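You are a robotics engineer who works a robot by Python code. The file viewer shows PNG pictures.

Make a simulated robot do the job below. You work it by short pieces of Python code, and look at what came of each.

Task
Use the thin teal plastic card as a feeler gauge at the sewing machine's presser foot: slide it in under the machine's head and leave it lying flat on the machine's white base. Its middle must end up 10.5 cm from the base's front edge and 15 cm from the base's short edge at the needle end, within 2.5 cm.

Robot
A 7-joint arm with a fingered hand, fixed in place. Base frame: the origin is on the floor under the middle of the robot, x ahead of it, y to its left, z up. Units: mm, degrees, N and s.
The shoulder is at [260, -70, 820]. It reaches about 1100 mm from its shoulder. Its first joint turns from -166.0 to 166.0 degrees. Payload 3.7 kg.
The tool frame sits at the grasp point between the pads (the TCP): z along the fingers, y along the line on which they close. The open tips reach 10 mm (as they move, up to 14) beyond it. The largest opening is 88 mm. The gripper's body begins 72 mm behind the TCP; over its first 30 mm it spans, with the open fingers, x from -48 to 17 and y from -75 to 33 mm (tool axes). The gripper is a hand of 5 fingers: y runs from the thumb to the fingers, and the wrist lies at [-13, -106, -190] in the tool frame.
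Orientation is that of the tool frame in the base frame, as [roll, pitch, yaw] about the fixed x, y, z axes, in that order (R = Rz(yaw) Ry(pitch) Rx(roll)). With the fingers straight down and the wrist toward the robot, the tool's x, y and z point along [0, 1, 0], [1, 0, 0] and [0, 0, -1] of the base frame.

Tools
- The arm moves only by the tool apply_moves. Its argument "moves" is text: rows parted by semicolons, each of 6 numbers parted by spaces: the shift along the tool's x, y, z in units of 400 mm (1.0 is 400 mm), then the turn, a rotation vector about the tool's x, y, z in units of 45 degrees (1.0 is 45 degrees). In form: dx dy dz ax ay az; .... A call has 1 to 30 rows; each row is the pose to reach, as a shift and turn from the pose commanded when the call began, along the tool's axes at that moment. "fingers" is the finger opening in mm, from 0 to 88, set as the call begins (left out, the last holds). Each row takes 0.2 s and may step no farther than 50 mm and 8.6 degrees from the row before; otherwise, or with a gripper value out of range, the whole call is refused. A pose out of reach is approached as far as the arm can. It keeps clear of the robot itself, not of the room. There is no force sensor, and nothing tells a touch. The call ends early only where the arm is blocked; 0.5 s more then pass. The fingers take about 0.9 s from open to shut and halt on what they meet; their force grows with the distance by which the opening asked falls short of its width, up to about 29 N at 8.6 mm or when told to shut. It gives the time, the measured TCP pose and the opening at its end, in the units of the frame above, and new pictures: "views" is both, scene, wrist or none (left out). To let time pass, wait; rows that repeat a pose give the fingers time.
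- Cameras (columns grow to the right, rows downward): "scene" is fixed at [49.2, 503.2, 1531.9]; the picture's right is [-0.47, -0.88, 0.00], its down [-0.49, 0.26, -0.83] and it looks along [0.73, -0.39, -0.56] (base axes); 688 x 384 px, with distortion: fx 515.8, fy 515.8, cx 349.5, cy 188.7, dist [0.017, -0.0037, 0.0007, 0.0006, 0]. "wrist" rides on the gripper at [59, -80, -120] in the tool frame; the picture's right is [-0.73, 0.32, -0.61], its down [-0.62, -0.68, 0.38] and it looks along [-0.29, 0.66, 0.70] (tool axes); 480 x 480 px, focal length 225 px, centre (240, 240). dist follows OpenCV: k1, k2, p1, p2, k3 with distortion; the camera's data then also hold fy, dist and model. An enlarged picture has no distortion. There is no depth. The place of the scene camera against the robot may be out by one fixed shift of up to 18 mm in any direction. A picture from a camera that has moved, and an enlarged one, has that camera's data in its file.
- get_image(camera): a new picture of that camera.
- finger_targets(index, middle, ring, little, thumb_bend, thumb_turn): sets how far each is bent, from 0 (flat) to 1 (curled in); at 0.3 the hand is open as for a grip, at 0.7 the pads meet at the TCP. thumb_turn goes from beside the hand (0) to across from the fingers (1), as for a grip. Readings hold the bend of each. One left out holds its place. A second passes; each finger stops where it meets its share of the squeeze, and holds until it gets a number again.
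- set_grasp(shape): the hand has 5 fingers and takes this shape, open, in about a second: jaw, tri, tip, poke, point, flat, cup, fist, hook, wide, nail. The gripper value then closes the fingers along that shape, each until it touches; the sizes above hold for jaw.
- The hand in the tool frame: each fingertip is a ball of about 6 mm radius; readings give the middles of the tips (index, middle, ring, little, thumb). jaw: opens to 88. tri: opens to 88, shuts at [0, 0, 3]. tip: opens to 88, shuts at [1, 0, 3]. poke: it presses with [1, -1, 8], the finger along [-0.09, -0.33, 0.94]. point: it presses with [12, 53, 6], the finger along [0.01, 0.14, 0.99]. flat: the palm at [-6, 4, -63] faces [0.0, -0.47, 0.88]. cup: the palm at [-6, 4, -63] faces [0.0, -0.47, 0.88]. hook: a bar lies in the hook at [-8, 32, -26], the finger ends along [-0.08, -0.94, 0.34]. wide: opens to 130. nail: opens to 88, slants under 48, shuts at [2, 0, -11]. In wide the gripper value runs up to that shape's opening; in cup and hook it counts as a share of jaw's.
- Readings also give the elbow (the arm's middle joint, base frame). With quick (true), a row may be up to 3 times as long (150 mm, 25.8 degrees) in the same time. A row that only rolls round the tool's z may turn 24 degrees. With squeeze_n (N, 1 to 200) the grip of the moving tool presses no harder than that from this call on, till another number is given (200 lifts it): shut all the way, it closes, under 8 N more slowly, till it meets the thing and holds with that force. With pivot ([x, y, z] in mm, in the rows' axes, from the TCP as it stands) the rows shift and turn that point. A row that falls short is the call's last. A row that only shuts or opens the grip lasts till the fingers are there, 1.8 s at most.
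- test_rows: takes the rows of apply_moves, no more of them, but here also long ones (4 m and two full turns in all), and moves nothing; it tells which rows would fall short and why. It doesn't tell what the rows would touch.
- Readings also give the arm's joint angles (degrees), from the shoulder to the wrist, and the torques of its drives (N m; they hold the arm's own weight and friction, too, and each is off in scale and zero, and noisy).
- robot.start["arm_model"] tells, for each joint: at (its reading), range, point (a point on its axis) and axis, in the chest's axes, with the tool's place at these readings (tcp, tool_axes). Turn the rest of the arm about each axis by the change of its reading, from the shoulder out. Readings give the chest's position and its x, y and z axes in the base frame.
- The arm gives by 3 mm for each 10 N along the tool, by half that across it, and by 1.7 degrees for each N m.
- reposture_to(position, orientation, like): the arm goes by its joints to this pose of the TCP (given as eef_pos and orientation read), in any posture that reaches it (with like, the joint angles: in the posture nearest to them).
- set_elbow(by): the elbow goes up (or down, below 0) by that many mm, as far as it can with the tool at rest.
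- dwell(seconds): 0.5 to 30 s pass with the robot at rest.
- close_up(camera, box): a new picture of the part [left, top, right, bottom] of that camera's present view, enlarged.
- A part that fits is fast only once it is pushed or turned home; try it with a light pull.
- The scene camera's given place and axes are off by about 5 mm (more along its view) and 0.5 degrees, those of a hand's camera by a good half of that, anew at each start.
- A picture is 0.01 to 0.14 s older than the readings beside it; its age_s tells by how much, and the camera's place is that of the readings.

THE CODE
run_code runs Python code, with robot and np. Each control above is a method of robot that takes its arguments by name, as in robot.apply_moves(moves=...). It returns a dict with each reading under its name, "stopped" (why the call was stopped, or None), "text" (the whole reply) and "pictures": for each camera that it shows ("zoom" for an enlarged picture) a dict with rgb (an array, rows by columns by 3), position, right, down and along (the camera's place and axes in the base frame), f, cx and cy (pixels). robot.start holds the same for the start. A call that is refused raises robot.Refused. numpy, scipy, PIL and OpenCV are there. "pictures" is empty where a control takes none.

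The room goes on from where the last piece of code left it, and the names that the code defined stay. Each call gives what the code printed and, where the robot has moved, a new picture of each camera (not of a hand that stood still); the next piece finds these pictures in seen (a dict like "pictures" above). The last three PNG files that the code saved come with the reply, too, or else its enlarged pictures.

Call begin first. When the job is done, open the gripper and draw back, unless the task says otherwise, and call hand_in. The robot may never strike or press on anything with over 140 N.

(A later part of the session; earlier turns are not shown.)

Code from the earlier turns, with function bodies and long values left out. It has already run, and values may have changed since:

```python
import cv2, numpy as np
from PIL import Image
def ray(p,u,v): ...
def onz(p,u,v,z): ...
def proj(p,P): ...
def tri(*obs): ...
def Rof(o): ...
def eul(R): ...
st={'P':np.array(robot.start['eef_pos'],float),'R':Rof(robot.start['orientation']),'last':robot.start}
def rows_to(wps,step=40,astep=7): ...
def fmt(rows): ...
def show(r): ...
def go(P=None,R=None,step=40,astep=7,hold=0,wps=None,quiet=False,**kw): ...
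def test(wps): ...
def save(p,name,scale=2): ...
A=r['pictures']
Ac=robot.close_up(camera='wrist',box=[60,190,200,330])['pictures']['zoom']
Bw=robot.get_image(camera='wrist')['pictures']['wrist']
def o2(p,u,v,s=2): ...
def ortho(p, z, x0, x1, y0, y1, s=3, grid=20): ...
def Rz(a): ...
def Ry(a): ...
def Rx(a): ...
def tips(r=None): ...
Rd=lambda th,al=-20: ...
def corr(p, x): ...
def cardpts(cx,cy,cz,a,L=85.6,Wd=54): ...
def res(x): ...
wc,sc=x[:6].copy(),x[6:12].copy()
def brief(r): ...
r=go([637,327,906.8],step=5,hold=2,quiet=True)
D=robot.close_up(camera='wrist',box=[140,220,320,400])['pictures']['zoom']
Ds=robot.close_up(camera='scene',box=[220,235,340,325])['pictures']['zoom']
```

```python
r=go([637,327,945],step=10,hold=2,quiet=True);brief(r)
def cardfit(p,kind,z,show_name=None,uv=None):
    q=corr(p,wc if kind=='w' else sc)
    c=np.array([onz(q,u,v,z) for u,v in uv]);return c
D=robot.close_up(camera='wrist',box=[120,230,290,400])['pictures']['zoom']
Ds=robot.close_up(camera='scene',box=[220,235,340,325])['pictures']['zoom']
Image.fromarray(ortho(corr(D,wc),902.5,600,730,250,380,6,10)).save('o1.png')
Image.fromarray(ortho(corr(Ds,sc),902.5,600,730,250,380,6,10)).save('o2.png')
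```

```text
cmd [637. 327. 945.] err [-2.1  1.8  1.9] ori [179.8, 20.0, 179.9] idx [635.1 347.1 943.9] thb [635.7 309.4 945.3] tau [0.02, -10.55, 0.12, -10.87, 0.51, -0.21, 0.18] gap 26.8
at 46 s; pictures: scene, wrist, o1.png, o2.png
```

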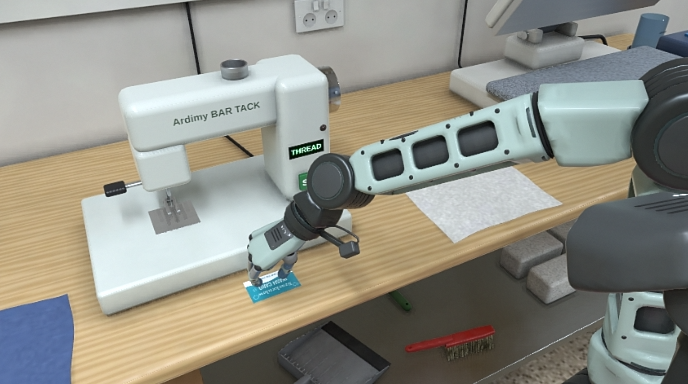

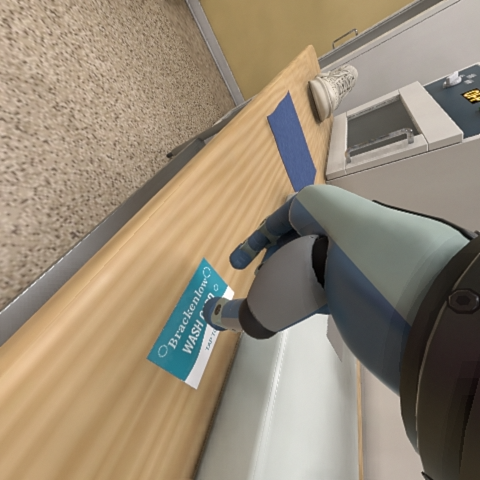

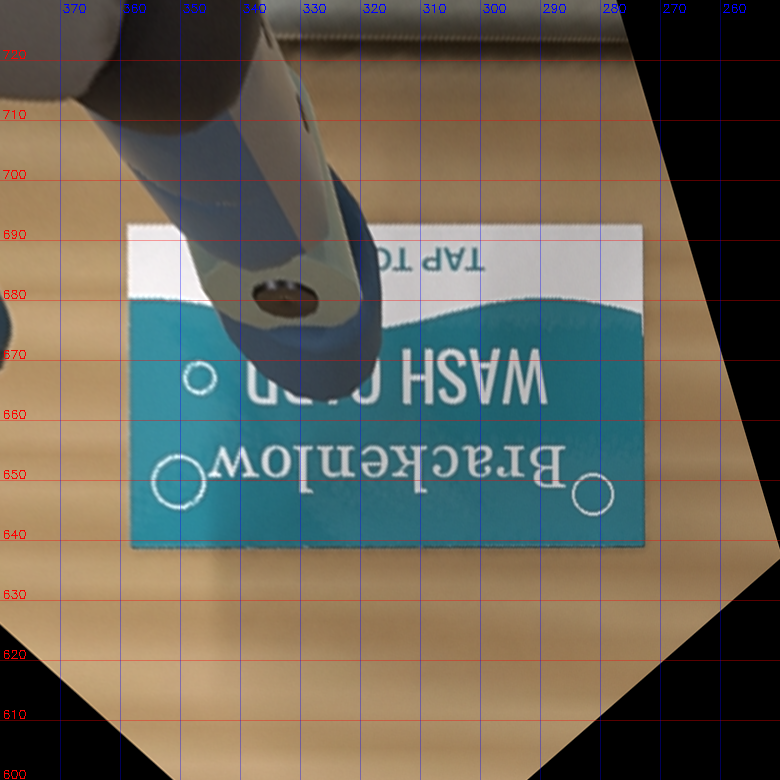

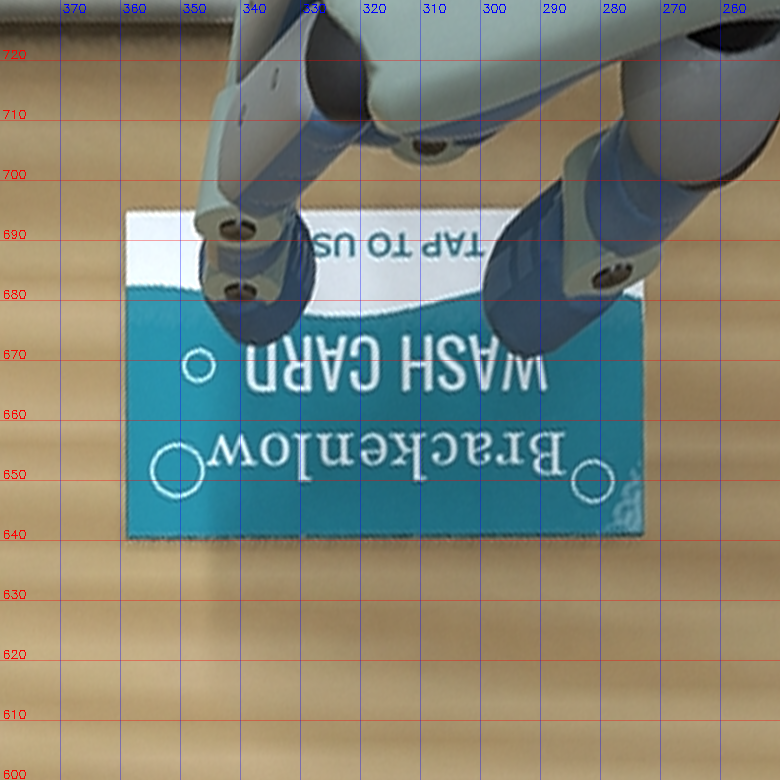

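```python
TS=8
src=np.float32([o2(Ac,*uv)[1:] for uv in [(371,228),(708,470),(566,664),(176,410)]])
tw,th=int(85.6*TS),int(54*TS)
H=cv2.getPerspectiveTransform(src,np.float32([[0,0],[tw,0],[tw,th],[0,th]]))
T=cv2.warpPerspective(Ac['rgb'],H,(tw,th),flags=cv2.INTER_CUBIC)
sift=cv2.SIFT_create(contrastThreshold=0.02)
def gray(im): return cv2.createCLAHE(2.0,(4,4)).apply(im[...,0])
Tk,Td=sift.detectAndCompute(gray(T),None)
def locate(p,kind,z,c0,half=75):
    q=corr(p,wc if kind=='w' else sc);s=8
    x1=c0[0]+half;y1=c0[1]+half
    im=ortho(q,z,c0[0]-half,x1,c0[1]-half,y1,s,0)
    k,d=sift.detectAndCompute(gray(im),None)
    m=[a for a,b in cv2.BFMatcher().knnMatch(Td,d,k=2) if a.distance<.8*b.distance]
    if len(m)<4: return None
    M,inl=cv2.estimateAffinePartial2D(np.float32([Tk[a.queryIdx].pt for a in m]),np.float32([k[a.trainIdx].pt for a in m]),ransacReprojThreshold=5)
    if M is None: return None
    c=M@[tw/2,th/2,1]
    return dict(c=np.array([x1-c[1]/s,y1-c[0]/s]),ang=round(-np.degrees(np.arctan2(M[1,0],M[0,0])),1),scale=round(np.hypot(M[0,0],M[1,0]),3),n=int(inl.sum()))
def zoomat(cam,P,hw):
    pic=robot.get_image(camera=cam)['pictures'][cam]
    u,v=proj(corr(pic,wc if cam=='wrist' else sc),P);Hh,Ww=pic['rgb'].shape[:2]
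    hh=hw if cam=='wrist' else hw*.56
    u=np.clip(u,hw,Ww-hw);v=np.clip(v,hh,Hh-hh)
    return robot.close_up(camera=cam,box=[int(u-hw),int(v-hh),int(u+hw),int(v+hh)])['pictures']['zoom']
card={'c':np.array([666.5,316]),'z':902.5}
def track(w=True):
    P=np.r_[card['c'],card['z']]
    card['s']=zoomat('scene',P,70);a=locate(card['s'],'s',card['z'],card['c']);b=None
    if w: card['w']=zoomat('wrist',P,90);b=locate(card['w'],'w',card['z'],card['c'])
    print('   card scene',a,'\n        wrist',b)
    g=[t for t in (a,b) if t and t['n']>=6 and abs(t['scale']-1)<.06]
    if g: card['c']=np.mean([t['c'] for t in g],0)
track()
r=go([678,327,930],step=15,hold=1,quiet=True)
r=go([678,327,914],step=8,hold=1,quiet=True)
r=go([678,327,908.7],step=3,hold=2,quiet=True);brief(r);track()
r=go([668,327,908.7],step=2.5,hold=2,quiet=True);brief(r);track()
save(card['s'],'s.png',1.5);save(card['w'],'w.png',1.5)
```

```text
card scene {'c': array([668. , 315.6]), 'ang': np.float64(0.4), 'scale': np.float64(1.004), 'n': 119} 
        wrist {'c': array([665.8, 315.5]), 'ang': np.float64(0.4), 'scale': np.float64(0.993), 'n': 115}
cmd [678.  327.  908.7] err [-0.1  1.8  0.7] ori [179.8, 20.1, 179.8] idx [678.1 347.1 906.4] thb [678.6 309.4 907.8] tau [-0.8, -13.42, 1.14, -10.39, 0.36, -0.13, 0.26] gap 27.0
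   card scene {'c': array([668.1, 315.7]), 'ang': np.float64(0.4), 'scale': np.float64(1.003), 'n': 129} 
        wrist {'c': array([666.8, 314.4]), 'ang': np.float64(0.5), 'scale': np.float64(1.002), 'n': 136}
cmd [668.  327.  908.7] err [-1.5  0.7  3.4] ori [179.7, 20.1, 179.7] idx [666.7 346.  909.2] thb [666.9 308.9 910.1] tau [-0.28, -13.85, 1.09, -10.66, 0.45, -0.25, 0.21] gap 25.3
   card scene {'c': array([665. , 317.4]), 'ang': np.float64(0.3), 'scale': np.float64(1.003), 'n': 109} 
        wrist {'c': array([664.8, 316.5]), 'ang': np.float64(0.4), 'scale': np.float64(1.006), 'n': 106}
at 50 s; pictures: scene, wrist, s.png, w.png
```

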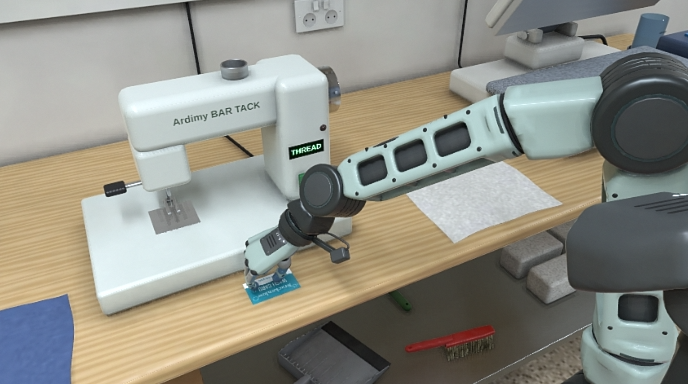

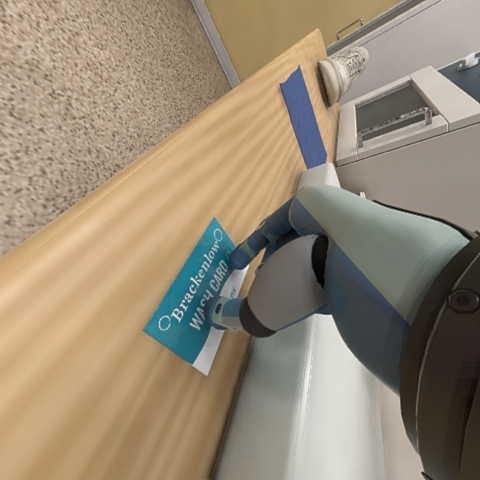

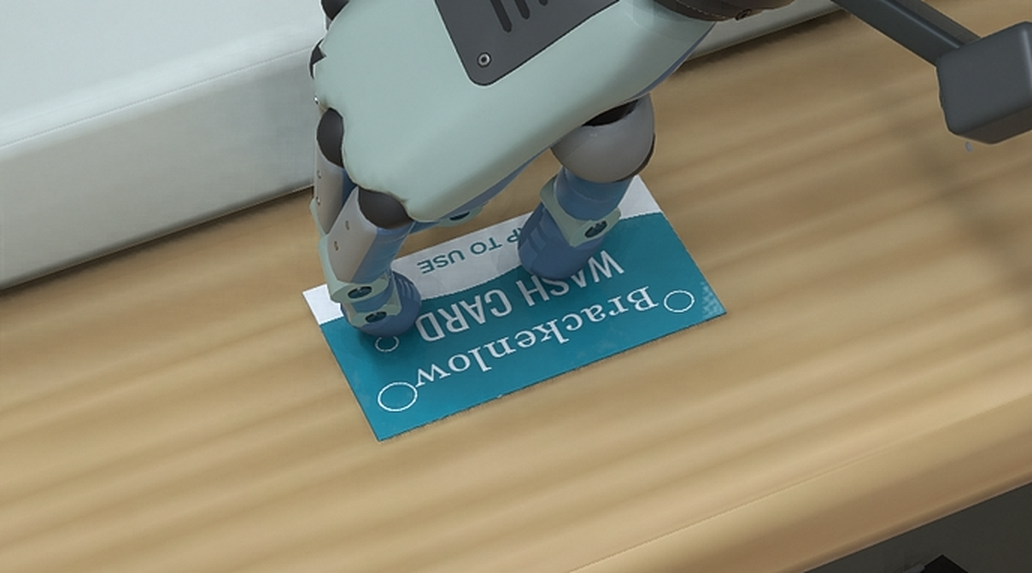

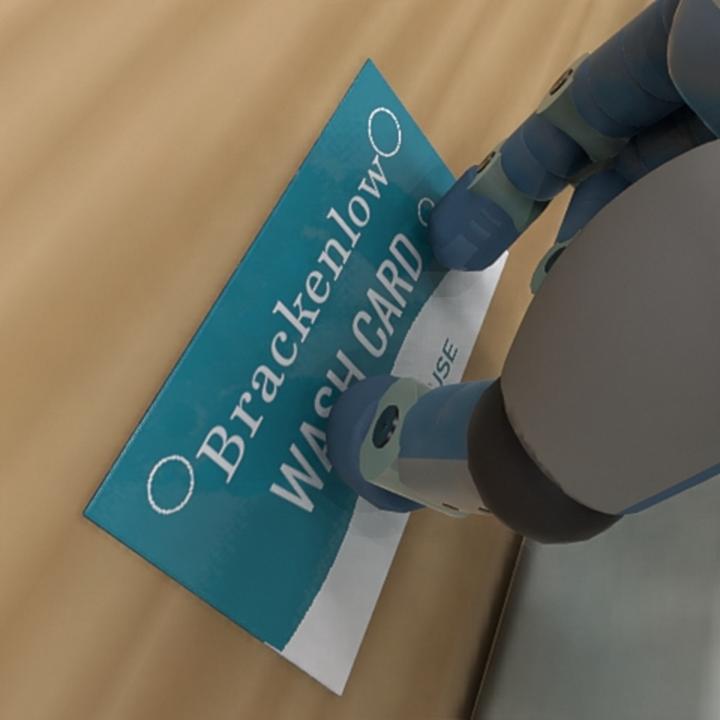

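```python
r=go([668,327,915],step=8,hold=0,quiet=True)
r=go([679,327,915],step=8,hold=1,quiet=True)
r=go([679,327,907.2],step=3,hold=2,quiet=True);brief(r);track()
r=go([669,327,907.2],step=2.5,hold=2,quiet=True);brief(r);track()
r=go([659,327,907.2],step=2.5,hold=2,quiet=True);brief(r);track()
save(card['s'],'s.png',1.5);save(card['w'],'w.png',1.5)
```

```text
cmd [679.  327.  907.2] err [-0.9  1.5  4.5] ori [179.8, 20.1, 179.9] idx [678.3 346.8 908.7] thb [678.6 309.7 909.7] tau [0.34, -13.13, 0.81, -9.31, 0.32, -0.09, 0.2] gap 25.7
   card scene {'c': array([665. , 317.4]), 'ang': np.float64(0.2), 'scale': np.float64(1.004), 'n': 117} 
        wrist {'c': array([664.2, 317.9]), 'ang': np.float64(0.3), 'scale': np.float64(1.009), 'n': 154}
cmd [669.  327.  907.2] err [-0.4  0.2  2.6] ori [179.8, 20.1, 179.9] idx [668.7 344.9 907. ] thb [669.  307.7 907.4] tau [-0.35, -12.0, 1.34, -8.58, 0.47, 0.0, 0.24] gap 27.2
   card scene {'c': array([658.3, 316.8]), 'ang': np.float64(-0.2), 'scale': np.float64(1.003), 'n': 115} 
        wrist {'c': array([657.2, 316.6]), 'ang': np.float64(-0.2), 'scale': np.float64(1.003), 'n': 143}
cmd [659.  327.  907.2] err [-0.5 -0.2  4.2] ori [179.8, 20.1, 179.9] idx [658.6 344.5 908.6] thb [659.8 307.3 908.6] tau [-1.27, -11.25, 0.98, -7.83, 0.37, 0.41, 0.32] gap 25.2
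   card scene {'c': array([651. , 316.3]), 'ang': np.float64(0.1), 'scale': np.float64(1.003), 'n': 119} 
        wrist {'c': array([650.5, 316.5]), 'ang': np.float64(0.2), 'scale': np.float64(1.008), 'n': 124}
at 56 s; pictures: scene, wrist, s.png, w.png
```

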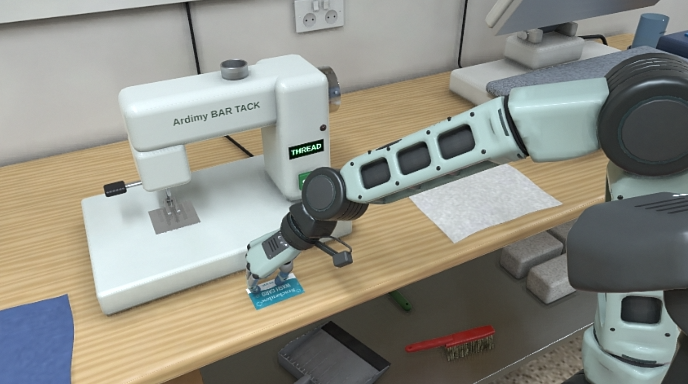

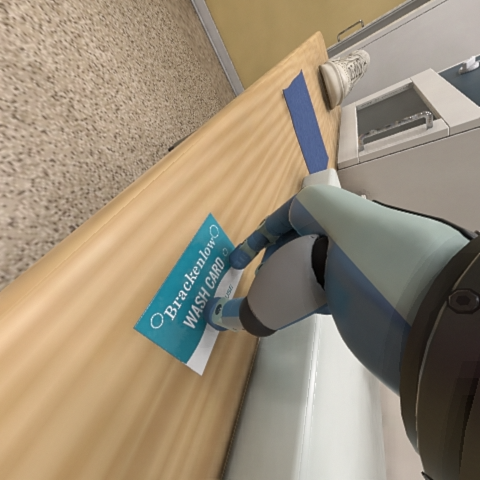

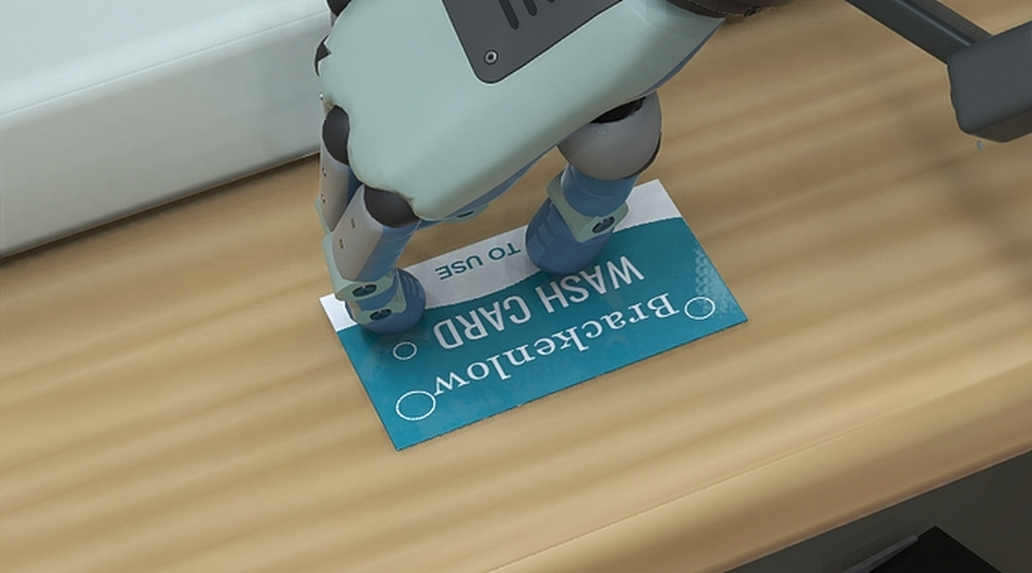

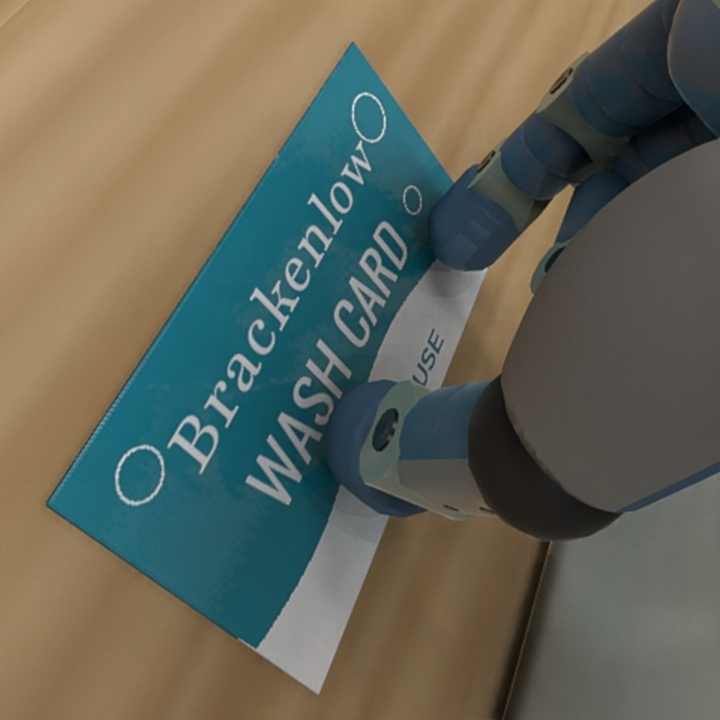

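```python
r=go([659,327,915],step=8,hold=0,quiet=True)
r=go([652,315.5,915],step=8,hold=1,quiet=True,fingers=30)
r=go([652,315.5,907.2],step=3,hold=2,quiet=True);brief(r);track()
for thv in (70,50):
    r=go(R=Rd(thv),astep=3.5,hold=2,quiet=True);brief(r);track()
save(card['s'],'s.png',1.5);save(card['w'],'w.png',1.5)
```

```text
cmd [652.  315.5 907.2] err [-0.1  1.2  4.1] ori [179.8, 20.2, 179.9] idx [652.7 338.1 908.8] thb [654.4 295.5 909.1] tau [-0.23, -10.49, 0.63, -8.94, 0.32, -0.05, 0.27] gap 29.0
   card scene {'c': array([651.1, 316.4]), 'ang': np.float64(-0.3), 'scale': np.float64(1.002), 'n': 110} 
        wrist {'c': array([651.1, 317.9]), 'ang': np.float64(-0.1), 'scale': np.float64(1.002), 'n': 138}
cmd [652.  315.5 907.2] err [-0.1  0.3  4.7] ori [179.8, 19.8, 160.1] idx [660.7 336.5 909.7] thb [645.2 295.5 910. ] tau [-0.84, -10.65, 0.13, -9.51, 0.19, -0.14, 0.27] gap 32.9
   card scene {'c': array([651.5, 316.9]), 'ang': np.float64(-0.7), 'scale': np.float64(1.004), 'n': 115} 
        wrist {'c': array([652. , 316.6]), 'ang': np.float64(-0.9), 'scale': np.float64(1.011), 'n': 128}
cmd [652.  315.5 907.2] err [-0.4  0.   3.9] ori [-179.8, 19.7, 140.0] idx [666.  330.8 908.8] thb [638.7 298.9 909.4] tau [-0.63, -12.4, 0.25, -8.86, 0.12, -0.18, 0.31] gap 31.7
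   card scene {'c': array([651.4, 316.9]), 'ang': np.float64(-0.9), 'scale': np.float64(1.004), 'n': 96} 
        wrist {'c': array([649.9, 318. ]), 'ang': np.float64(-0.9), 'scale': np.float64(1.002), 'n': 123}
at 62 s; pictures: scene, wrist, s.png, w.png
```

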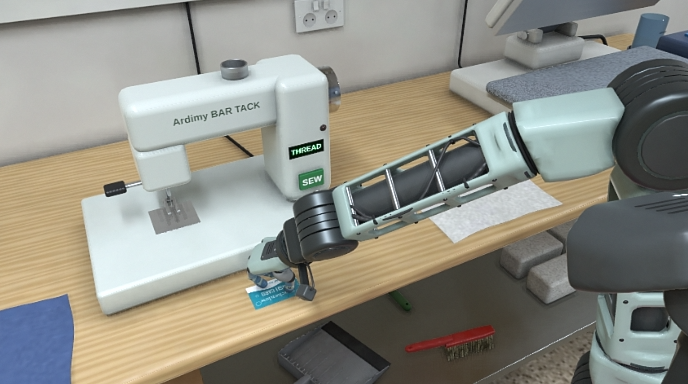

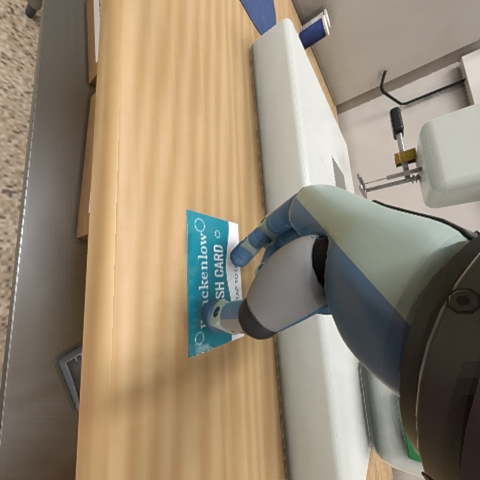

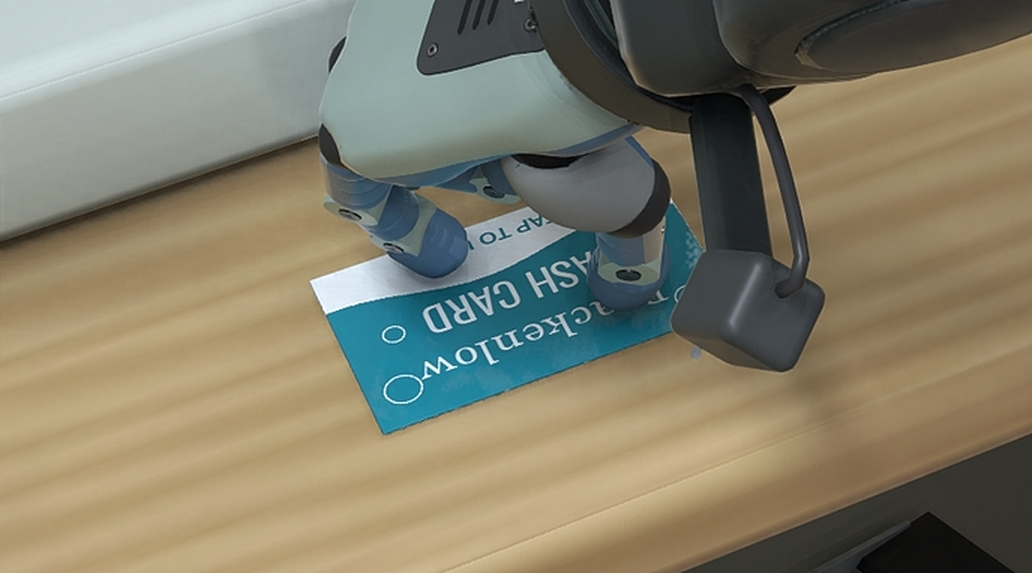

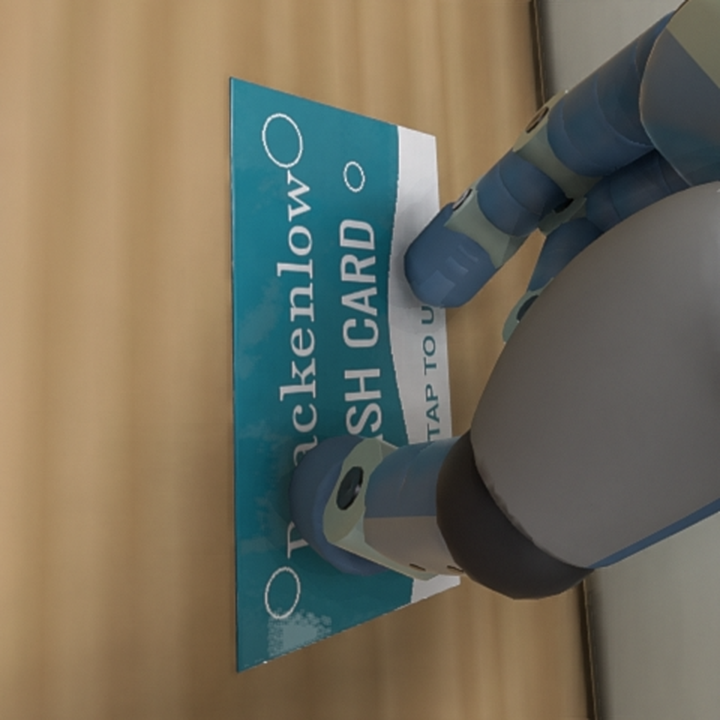

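```python
r=go([652,315.5,922],step=8,hold=0,quiet=True)
r=go([651.5,316,922],Rd(30),astep=5,hold=2,quiet=True,fingers=69);brief(r);print(r['fingertips'])
r=go([651.5,316,912],step=4,hold=2,quiet=True);brief(r);track()
save(card['s'],'s.png',1.5);save(card['w'],'w.png',1.5)
```

```text
cmd [651.5 316.  922. ] err [-1.2  1.4  1.9] ori [-179.9, 19.7, 119.9] idx [685.5 336.2 920.4] thb [614.8 296.3 920.4] tau [-0.53, -15.35, 0.64, -10.64, -0.19, 0.09, 0.14] gap 70.4
[[0.0, 39.9, 3.7], [-7.2, -2.3, -40.2], [-20.4, -5.9, -46.6], [-30.8, -7.2, -52.1], [0.6, -41.3, 3.6]]
cmd [651.5 316.  912. ] err [-1.2  0.7  1.4] ori [-179.8, 19.7, 120.1] idx [685.5 335.6 909.8] thb [614.9 295.5 909.9] tau [-0.36, -16.16, 0.58, -10.85, -0.19, 0.01, 0.21] gap 70.4
   card scene {'c': array([651.4, 316.9]), 'ang': np.float64(-0.7), 'scale': np.float64(1.004), 'n': 45} 
        wrist {'c': array([650.2, 317.5]), 'ang': np.float64(-1.0), 'scale': np.float64(1.001), 'n': 152}
at 66 s; pictures: scene, wrist, s.png, w.png
```

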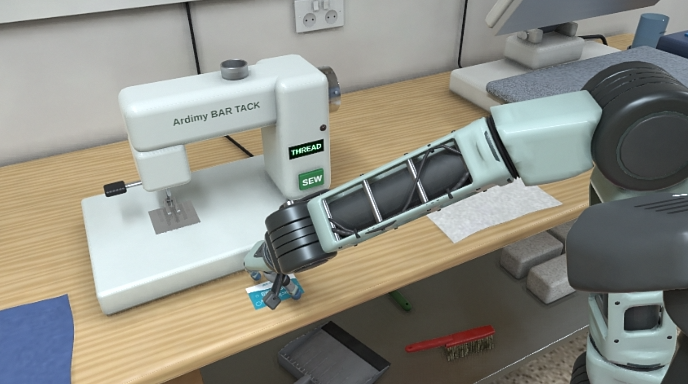

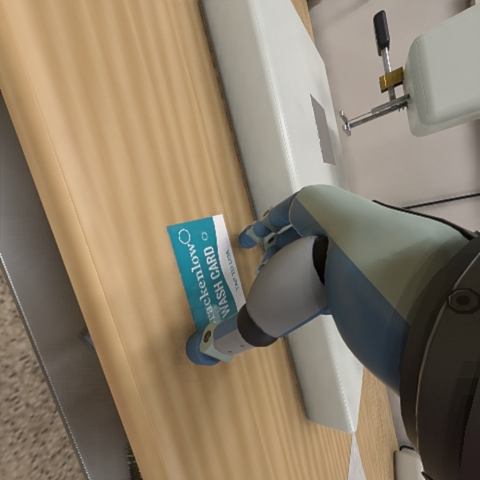

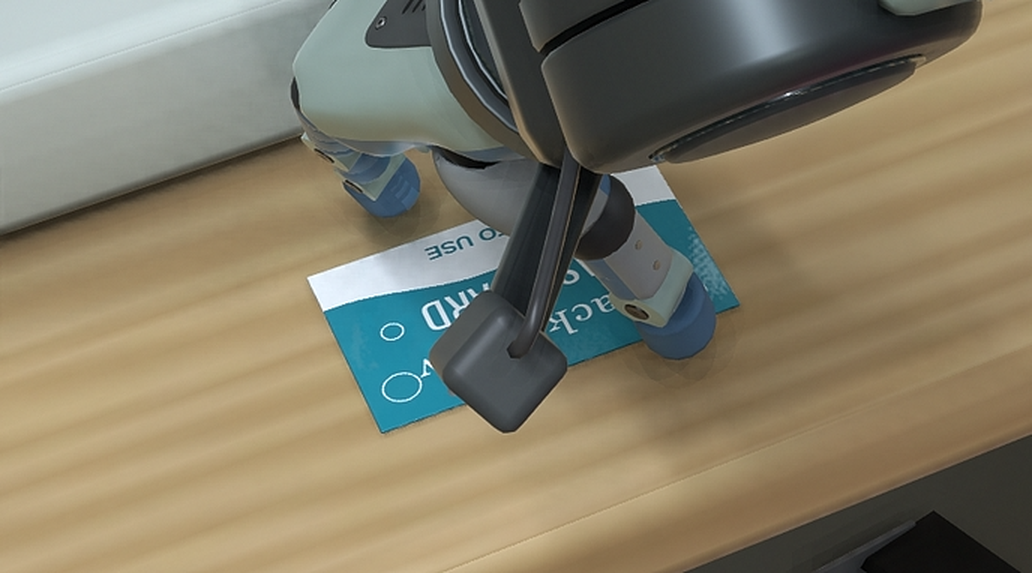

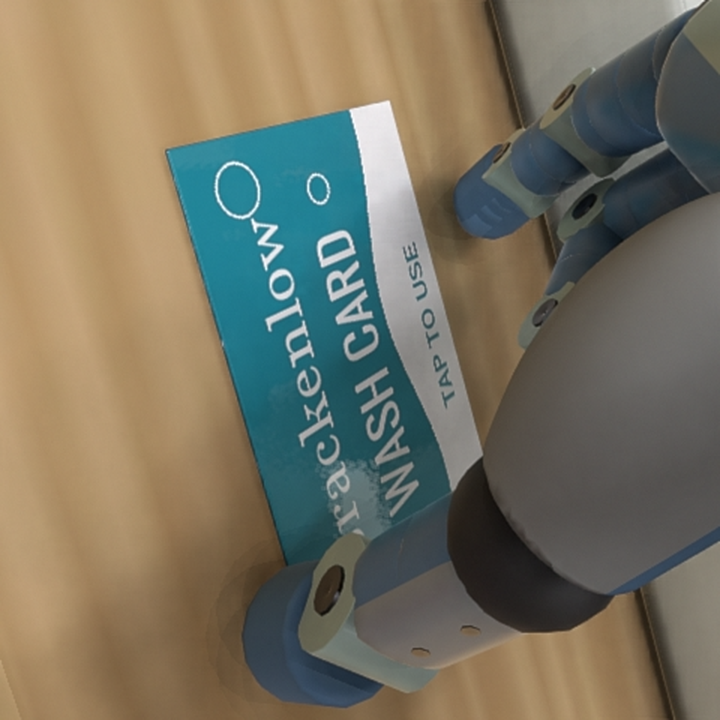

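```python
r=go([651.5,316,906.7],step=3,hold=2,quiet=True);brief(r)
for thv in (50,65):
    r=go(R=Rd(thv),astep=3,hold=2,quiet=True);brief(r);track()
save(card['s'],'s.png',1.5);save(card['w'],'w.png',1.5)
```

```text
cmd [651.5 316.  906.7] err [-0.2  0.6  2.3] ori [-179.9, 19.8, 119.9] idx [686.5 335.7 905.9] thb [615.8 295.5 905.5] tau [-0.15, -14.42, 0.42, -9.79, -0.04, 0.13, 0.24] gap 70.1
cmd [651.5 316.  906.7] err [-0.1  0.3  2.5] ori [179.9, 19.7, 140.0] idx [677.8 345.7 905.7] thb [625.4 284.2 905.5] tau [-0.78, -14.22, 0.19, -10.06, -0.09, -0.22, 0.31] gap 70.1
   card scene {'c': array([651.4, 316.6]), 'ang': np.float64(2.7), 'scale': np.float64(1.003), 'n': 127} 
        wrist {'c': array([650.5, 317.3]), 'ang': np.float64(2.6), 'scale': np.float64(0.998), 'n': 148}
cmd [651.5 316.  906.7] err [-2.8  1.2  3. ] ori [-179.9, 19.7, 155.0] idx [666.7 352.4 906.1] thb [631.8 279.5 906.2] tau [-0.42, -12.85, 0.44, -10.69, 0.25, -0.3, 0.28] gap 70.1
   card scene {'c': array([650.4, 316.5]), 'ang': np.float64(16.8), 'scale': np.float64(1.003), 'n': 123} 
        wrist {'c': array([649.4, 315.8]), 'ang': np.float64(16.5), 'scale': np.float64(1.004), 'n': 136}
at 70 s; pictures: scene, wrist, s.png, w.png
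```

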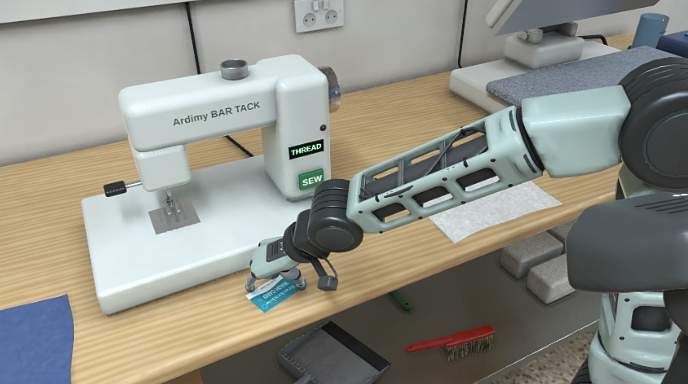

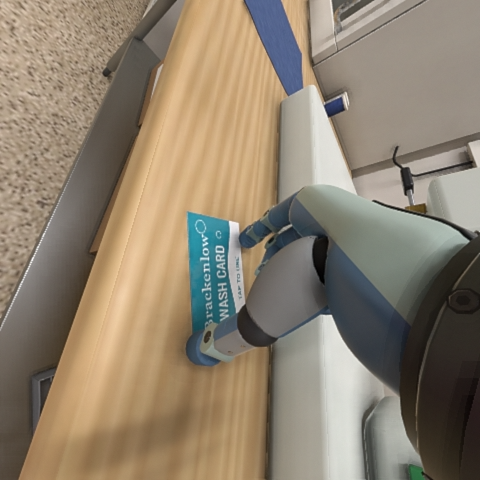

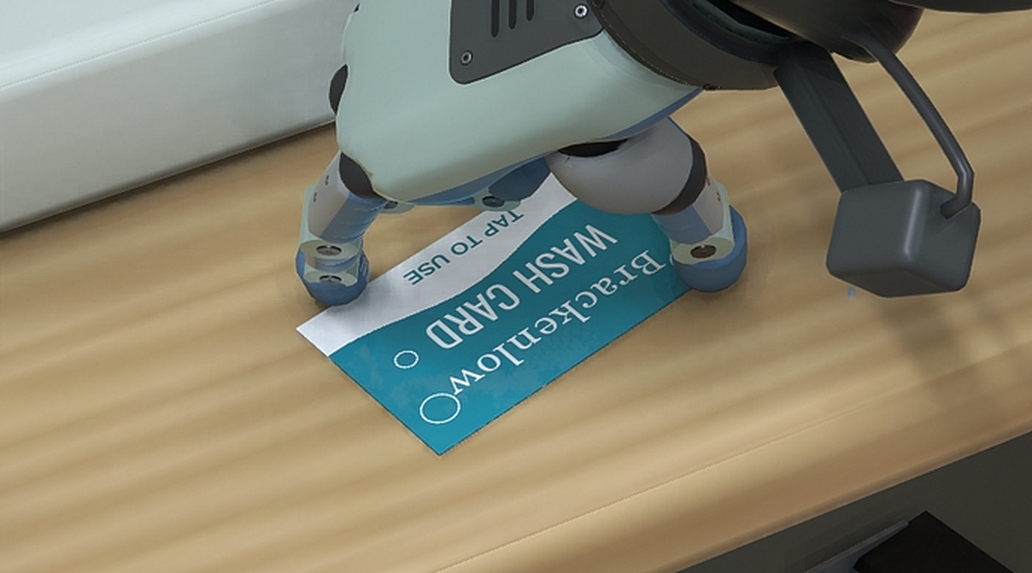

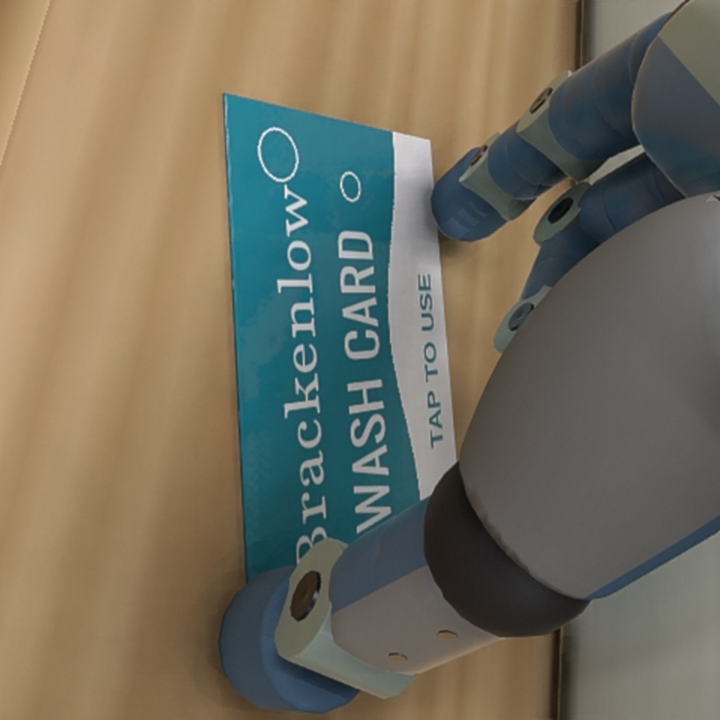

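```python
test([([651.5,316,906.7],Rd(100)),([645,316,906.7],Rd(120)),([645,316,906.7],Rd(138))])
for thv,xx in ((90,650),(115,646)):
    r=go([xx,316,906.5],Rd(thv),astep=3,hold=2,quiet=True);brief(r);track()
print(r['joint angles'])
save(card['s'],'s.png',1.5);save(card['w'],'w.png',1.5)
```

```text
every row is in reach
fingertips at the last pose, as now bent (base frame): [[615.0, 345.0, 906.0], [642.0, 310.0, 949.0], [651.0, 316.0, 960.0], [657.0, 321.0, 969.0], [675.0, 290.0, 906.0]]
cmd [650.  316.  906.5] err [-1.4  0.8  2.9] ori [179.6, 20.0, 179.5] idx [650.2 356.3 906.1] thb [649.  275.5 905.5] tau [0.5, -10.98, 0.68, -9.88, 0.48, -0.15, 0.18] gap 70.1
   card scene {'c': array([648.6, 316.1]), 'ang': np.float64(41.0), 'scale': np.float64(1.004), 'n': 122} 
        wrist {'c': array([647.4, 314.9]), 'ang': np.float64(40.9), 'scale': np.float64(0.999), 'n': 132}
cmd [646.  316.  906.5] err [-1.   1.4  3. ] ori [179.9, 19.8, -155.2] idx [628.3 354.3 906.3] thb [663.  279.6 908.1] tau [-0.7, -12.54, 1.49, -9.42, 0.45, 0.23, 0.19] gap 69.1
   card scene {'c': array([645.4, 315.2]), 'ang': np.float64(63.4), 'scale': np.float64(1.007), 'n': 75} 
        wrist {'c': array([645. , 314.9]), 'ang': np.float64(63.4), 'scale': np.float64(1.0), 'n': 124}
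[3.4, 8.5, 42.2, 115.9, 44.1, 39.7, -114.7]
at 75 s; pictures: scene, wrist, s.png, w.png
```

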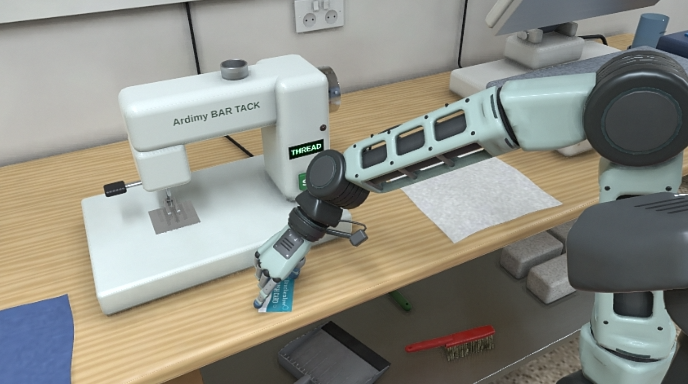

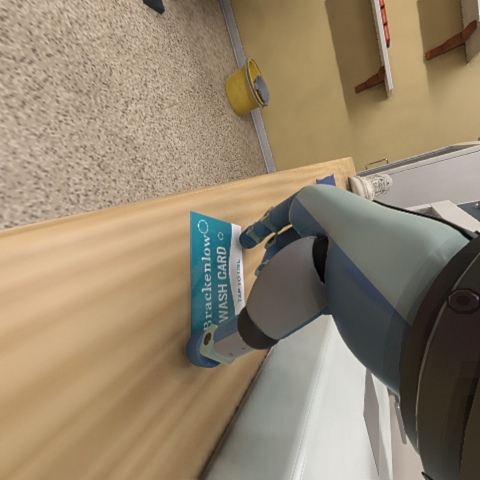

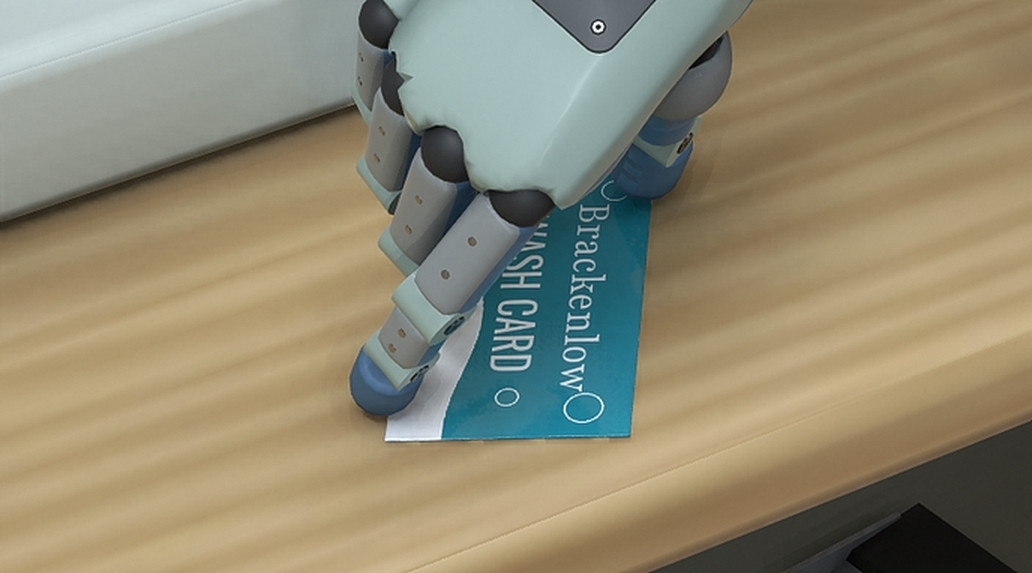

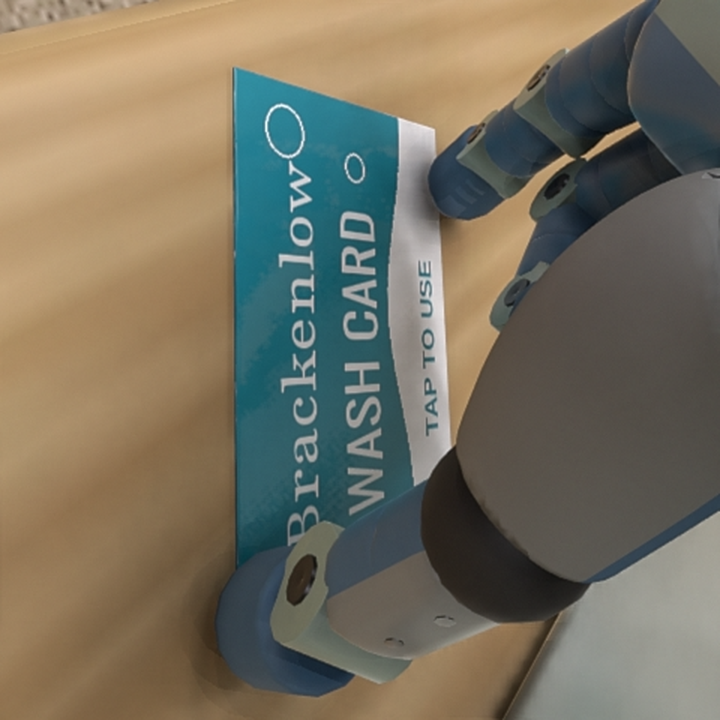

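```python
for thv,xx in ((128,636),(141,628)):
    r=go([xx,316,906.5],Rd(thv),astep=2.5,step=3,hold=2,quiet=True);brief(r);track()
print(r['joint angles'])
save(card['s'],'s.png',1.5);save(card['w'],'w.png',1.5)
```

```text
cmd [636.  316.  906.5] err [0.  1.9 3.8] ori [180.0, 19.9, -141.8] idx [614.4 347.9 907.1] thb [660.6 289.3 907.9] tau [-1.14, -13.81, 1.69, -8.85, 0.29, 0.15, 0.29] gap 67.7
   card scene {'c': array([629.4, 313.6]), 'ang': np.float64(85.4), 'scale': np.float64(1.002), 'n': 73} 
        wrist {'c': array([629.5, 313. ]), 'ang': np.float64(85.4), 'scale': np.float64(1.0), 'n': 126}
cmd [628.  316.  906.5] err [1.1 0.5 2.1] ori [-180.0, 19.9, -129.1] idx [600.2 342.6 904.1] thb [660.5 292.1 905.4] tau [-0.35, -15.13, 2.45, -9.76, 0.69, 0.17, 0.2] gap 67.7
   card scene {'c': array([625.4, 314.8]), 'ang': np.float64(91.0), 'scale': np.float64(1.0), 'n': 44} 
        wrist {'c': array([626.2, 314.7]), 'ang': np.float64(91.2), 'scale': np.float64(0.999), 'n': 141}
[6.2, 14.1, 46.6, 110.8, 37.1, 55.9, -129.4]
at 79 s; pictures: scene, wrist, s.png, w.png
```

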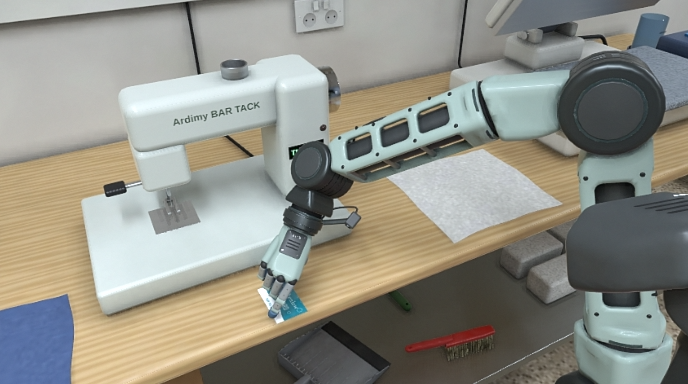

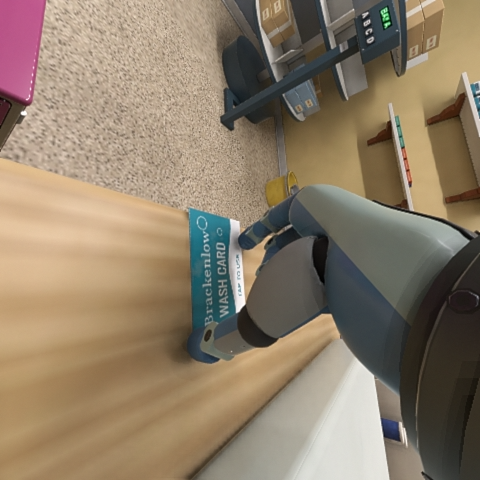

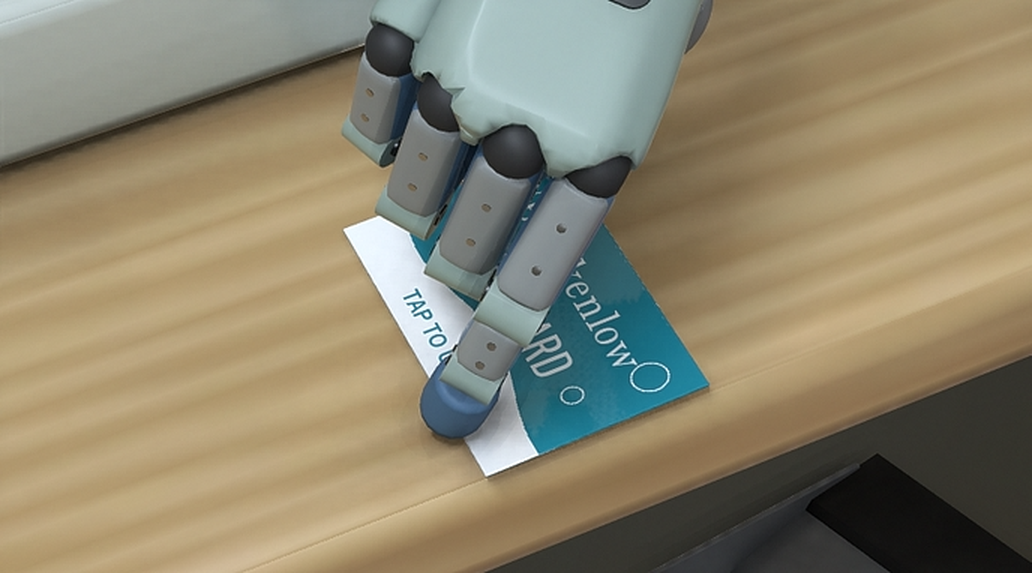

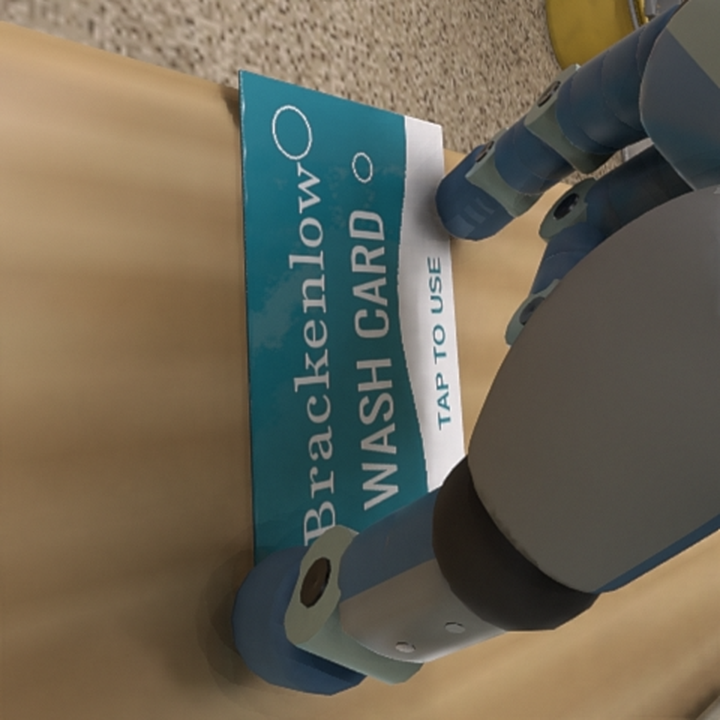

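```python
E=[robot.get_image(camera='wrist')['pictures']['wrist']]
r=go(R=Rd(137),astep=3,hold=0,quiet=True)
r=go([628,316,935],step=8,hold=1,quiet=True);track()
E.append(robot.close_up(camera='wrist',box=[40,120,280,360])['pictures']['zoom'])
r=go([640,316,940],Rd(90),astep=6,hold=2,quiet=True,fingers=14);brief(r);track()
E.append(robot.close_up(camera='wrist',box=[40,160,280,400])['pictures']['zoom'])
ims=[ortho(corr(p,k),902,550,620,260,370,5,10) for p,k in ((E[0],wc),(E[1],wc),(E[2],wc),(card['s'],sc),(Bw,wc),(A['wrist'],wc))]
print([corr(p,wc)['position'] for p in E+[Bw,A['wrist']]])
Image.fromarray(np.vstack([np.hstack(ims[0:2]),np.hstack(ims[2:4]),np.hstack(ims[4:6])])).save('o.png')
```

```text
card scene {'c': array([624.7, 316.3]), 'ang': np.float64(89.3), 'scale': np.float64(1.004), 'n': 88} 
        wrist {'c': array([624.5, 316.4]), 'ang': np.float64(89.4), 'scale': np.float64(1.003), 'n': 162}
cmd [640. 316. 940.] err [-1.7  0.1  2.5] ori [179.7, 19.7, -180.0] idx [639.6 328.9 939.7] thb [638.5 302.2 940.7] tau [-0.23, -10.19, 0.39, -11.12, 0.37, -0.16, 0.22] gap 13.6
   card scene {'c': array([624.7, 316.2]), 'ang': np.float64(89.3), 'scale': np.float64(1.003), 'n': 136} 
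        wrist {'c': array([623.3, 315.5]), 'ang': np.float64(89.4), 'scale': np.float64(0.998), 'n': 159}
[array([ 631.5,  194.8, 1002.6]), array([ 623. ,  195.8, 1029.9]), array([ 546.6,  237.4, 1035.1]), array([ 574.7,  474.1, 1133.6]), array([ 540.7,  303.6, 1231.8])]
at 83 s; pictures: scene, wrist, o.png
```

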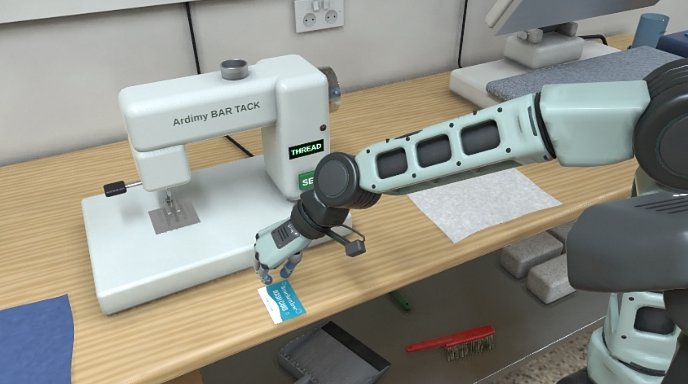

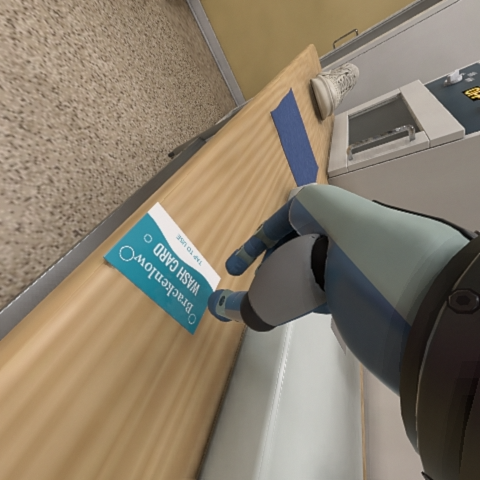

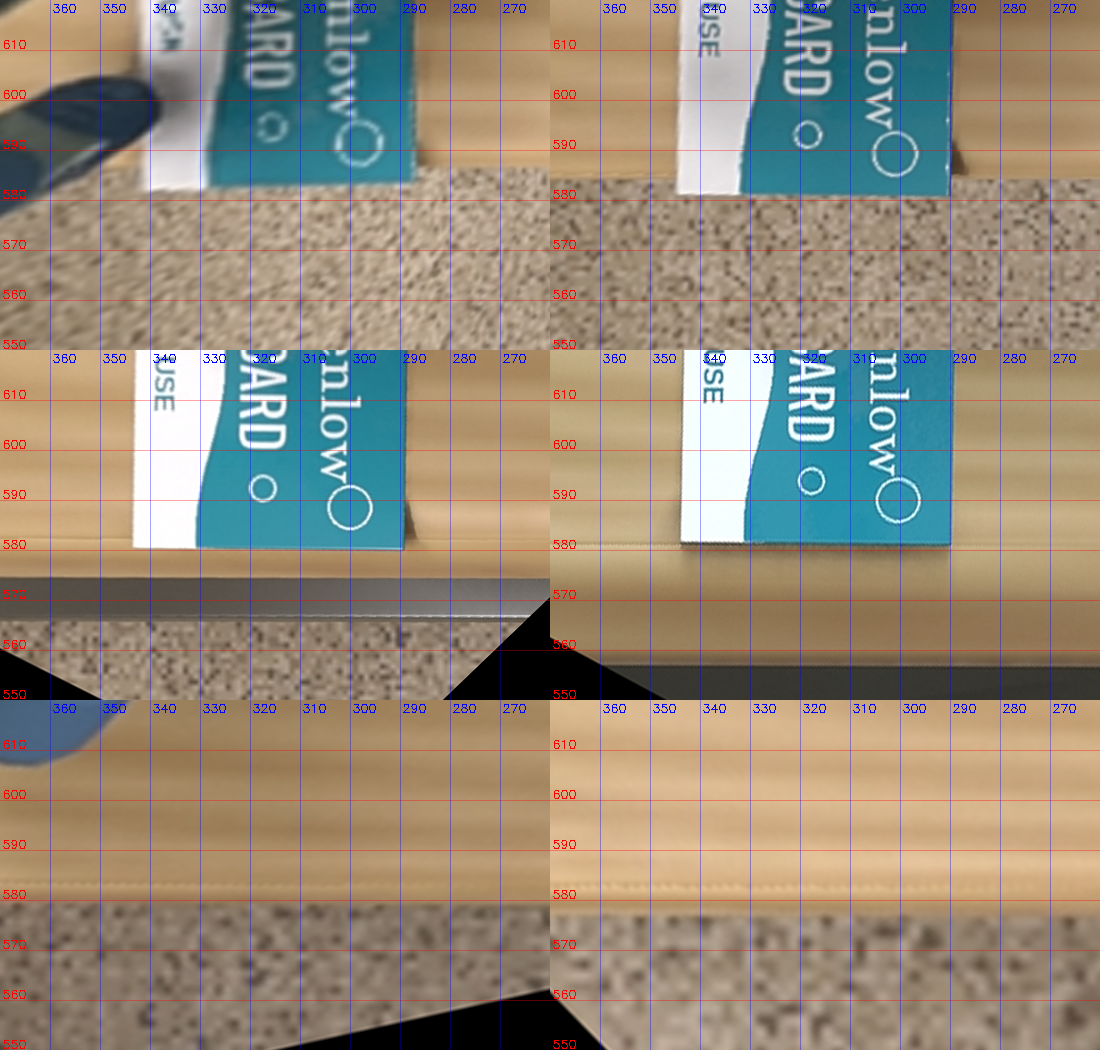

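```python
r=go([678,316,925],step=12,hold=1,quiet=True,fingers=18)
r=go([678,316,912],step=6,hold=1,quiet=True)
r=go([678,316,906.7],step=3,hold=2,quiet=True);brief(r);track()
for xx in (662,651):
    r=go([xx,316,906.7],step=2.5,hold=2,quiet=True);brief(r);track()
save(card['s'],'s.png',1.5);save(card['w'],'w.png',1.5)
```

```text
cmd [678.  316.  906.7] err [-0.5  0.7  4.2] ori [179.6, 19.9, 179.9] idx [678.  330.7 908.6] thb [678.8 300.9 909.1] tau [-0.75, -11.9, 0.73, -9.07, 0.2, 0.03, 0.25] gap 19.0
   card scene {'c': array([624.7, 316.2]), 'ang': np.float64(89.3), 'scale': np.float64(1.003), 'n': 134} 
        wrist {'c': array([623.5, 314.9]), 'ang': np.float64(89.4), 'scale': np.float64(1.003), 'n': 160}
cmd [662.  316.  906.7] err [-0.2  1.3  4. ] ori [179.8, 19.8, -179.8] idx [662.8 332.1 907.3] thb [663.1 301.5 909. ] tau [-0.27, -11.16, 1.22, -9.15, 0.42, 0.23, 0.27] gap 19.8
   card scene {'c': array([620.5, 316.2]), 'ang': np.float64(89.3), 'scale': np.float64(1.003), 'n': 138} 
        wrist {'c': array([620.6, 316.3]), 'ang': np.float64(89.3), 'scale': np.float64(1.002), 'n': 151}
cmd [651.  316.  906.7] err [-1.7  0.5  5.4] ori [179.7, 19.9, -179.9] idx [649.8 330.  909.7] thb [649.9 300.1 908.4] tau [-1.17, -10.46, 0.93, -8.88, 0.34, 0.37, 0.34] gap 16.6
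   card scene {'c': array([608.7, 316.2]), 'ang': np.float64(89.1), 'scale': np.float64(1.003), 'n': 135} 
        wrist {'c': array([609.1, 316.9]), 'ang': np.float64(89.1), 'scale': np.float64(1.015), 'n': 141}
at 90 s; pictures: scene, wrist, s.png, w.png
```

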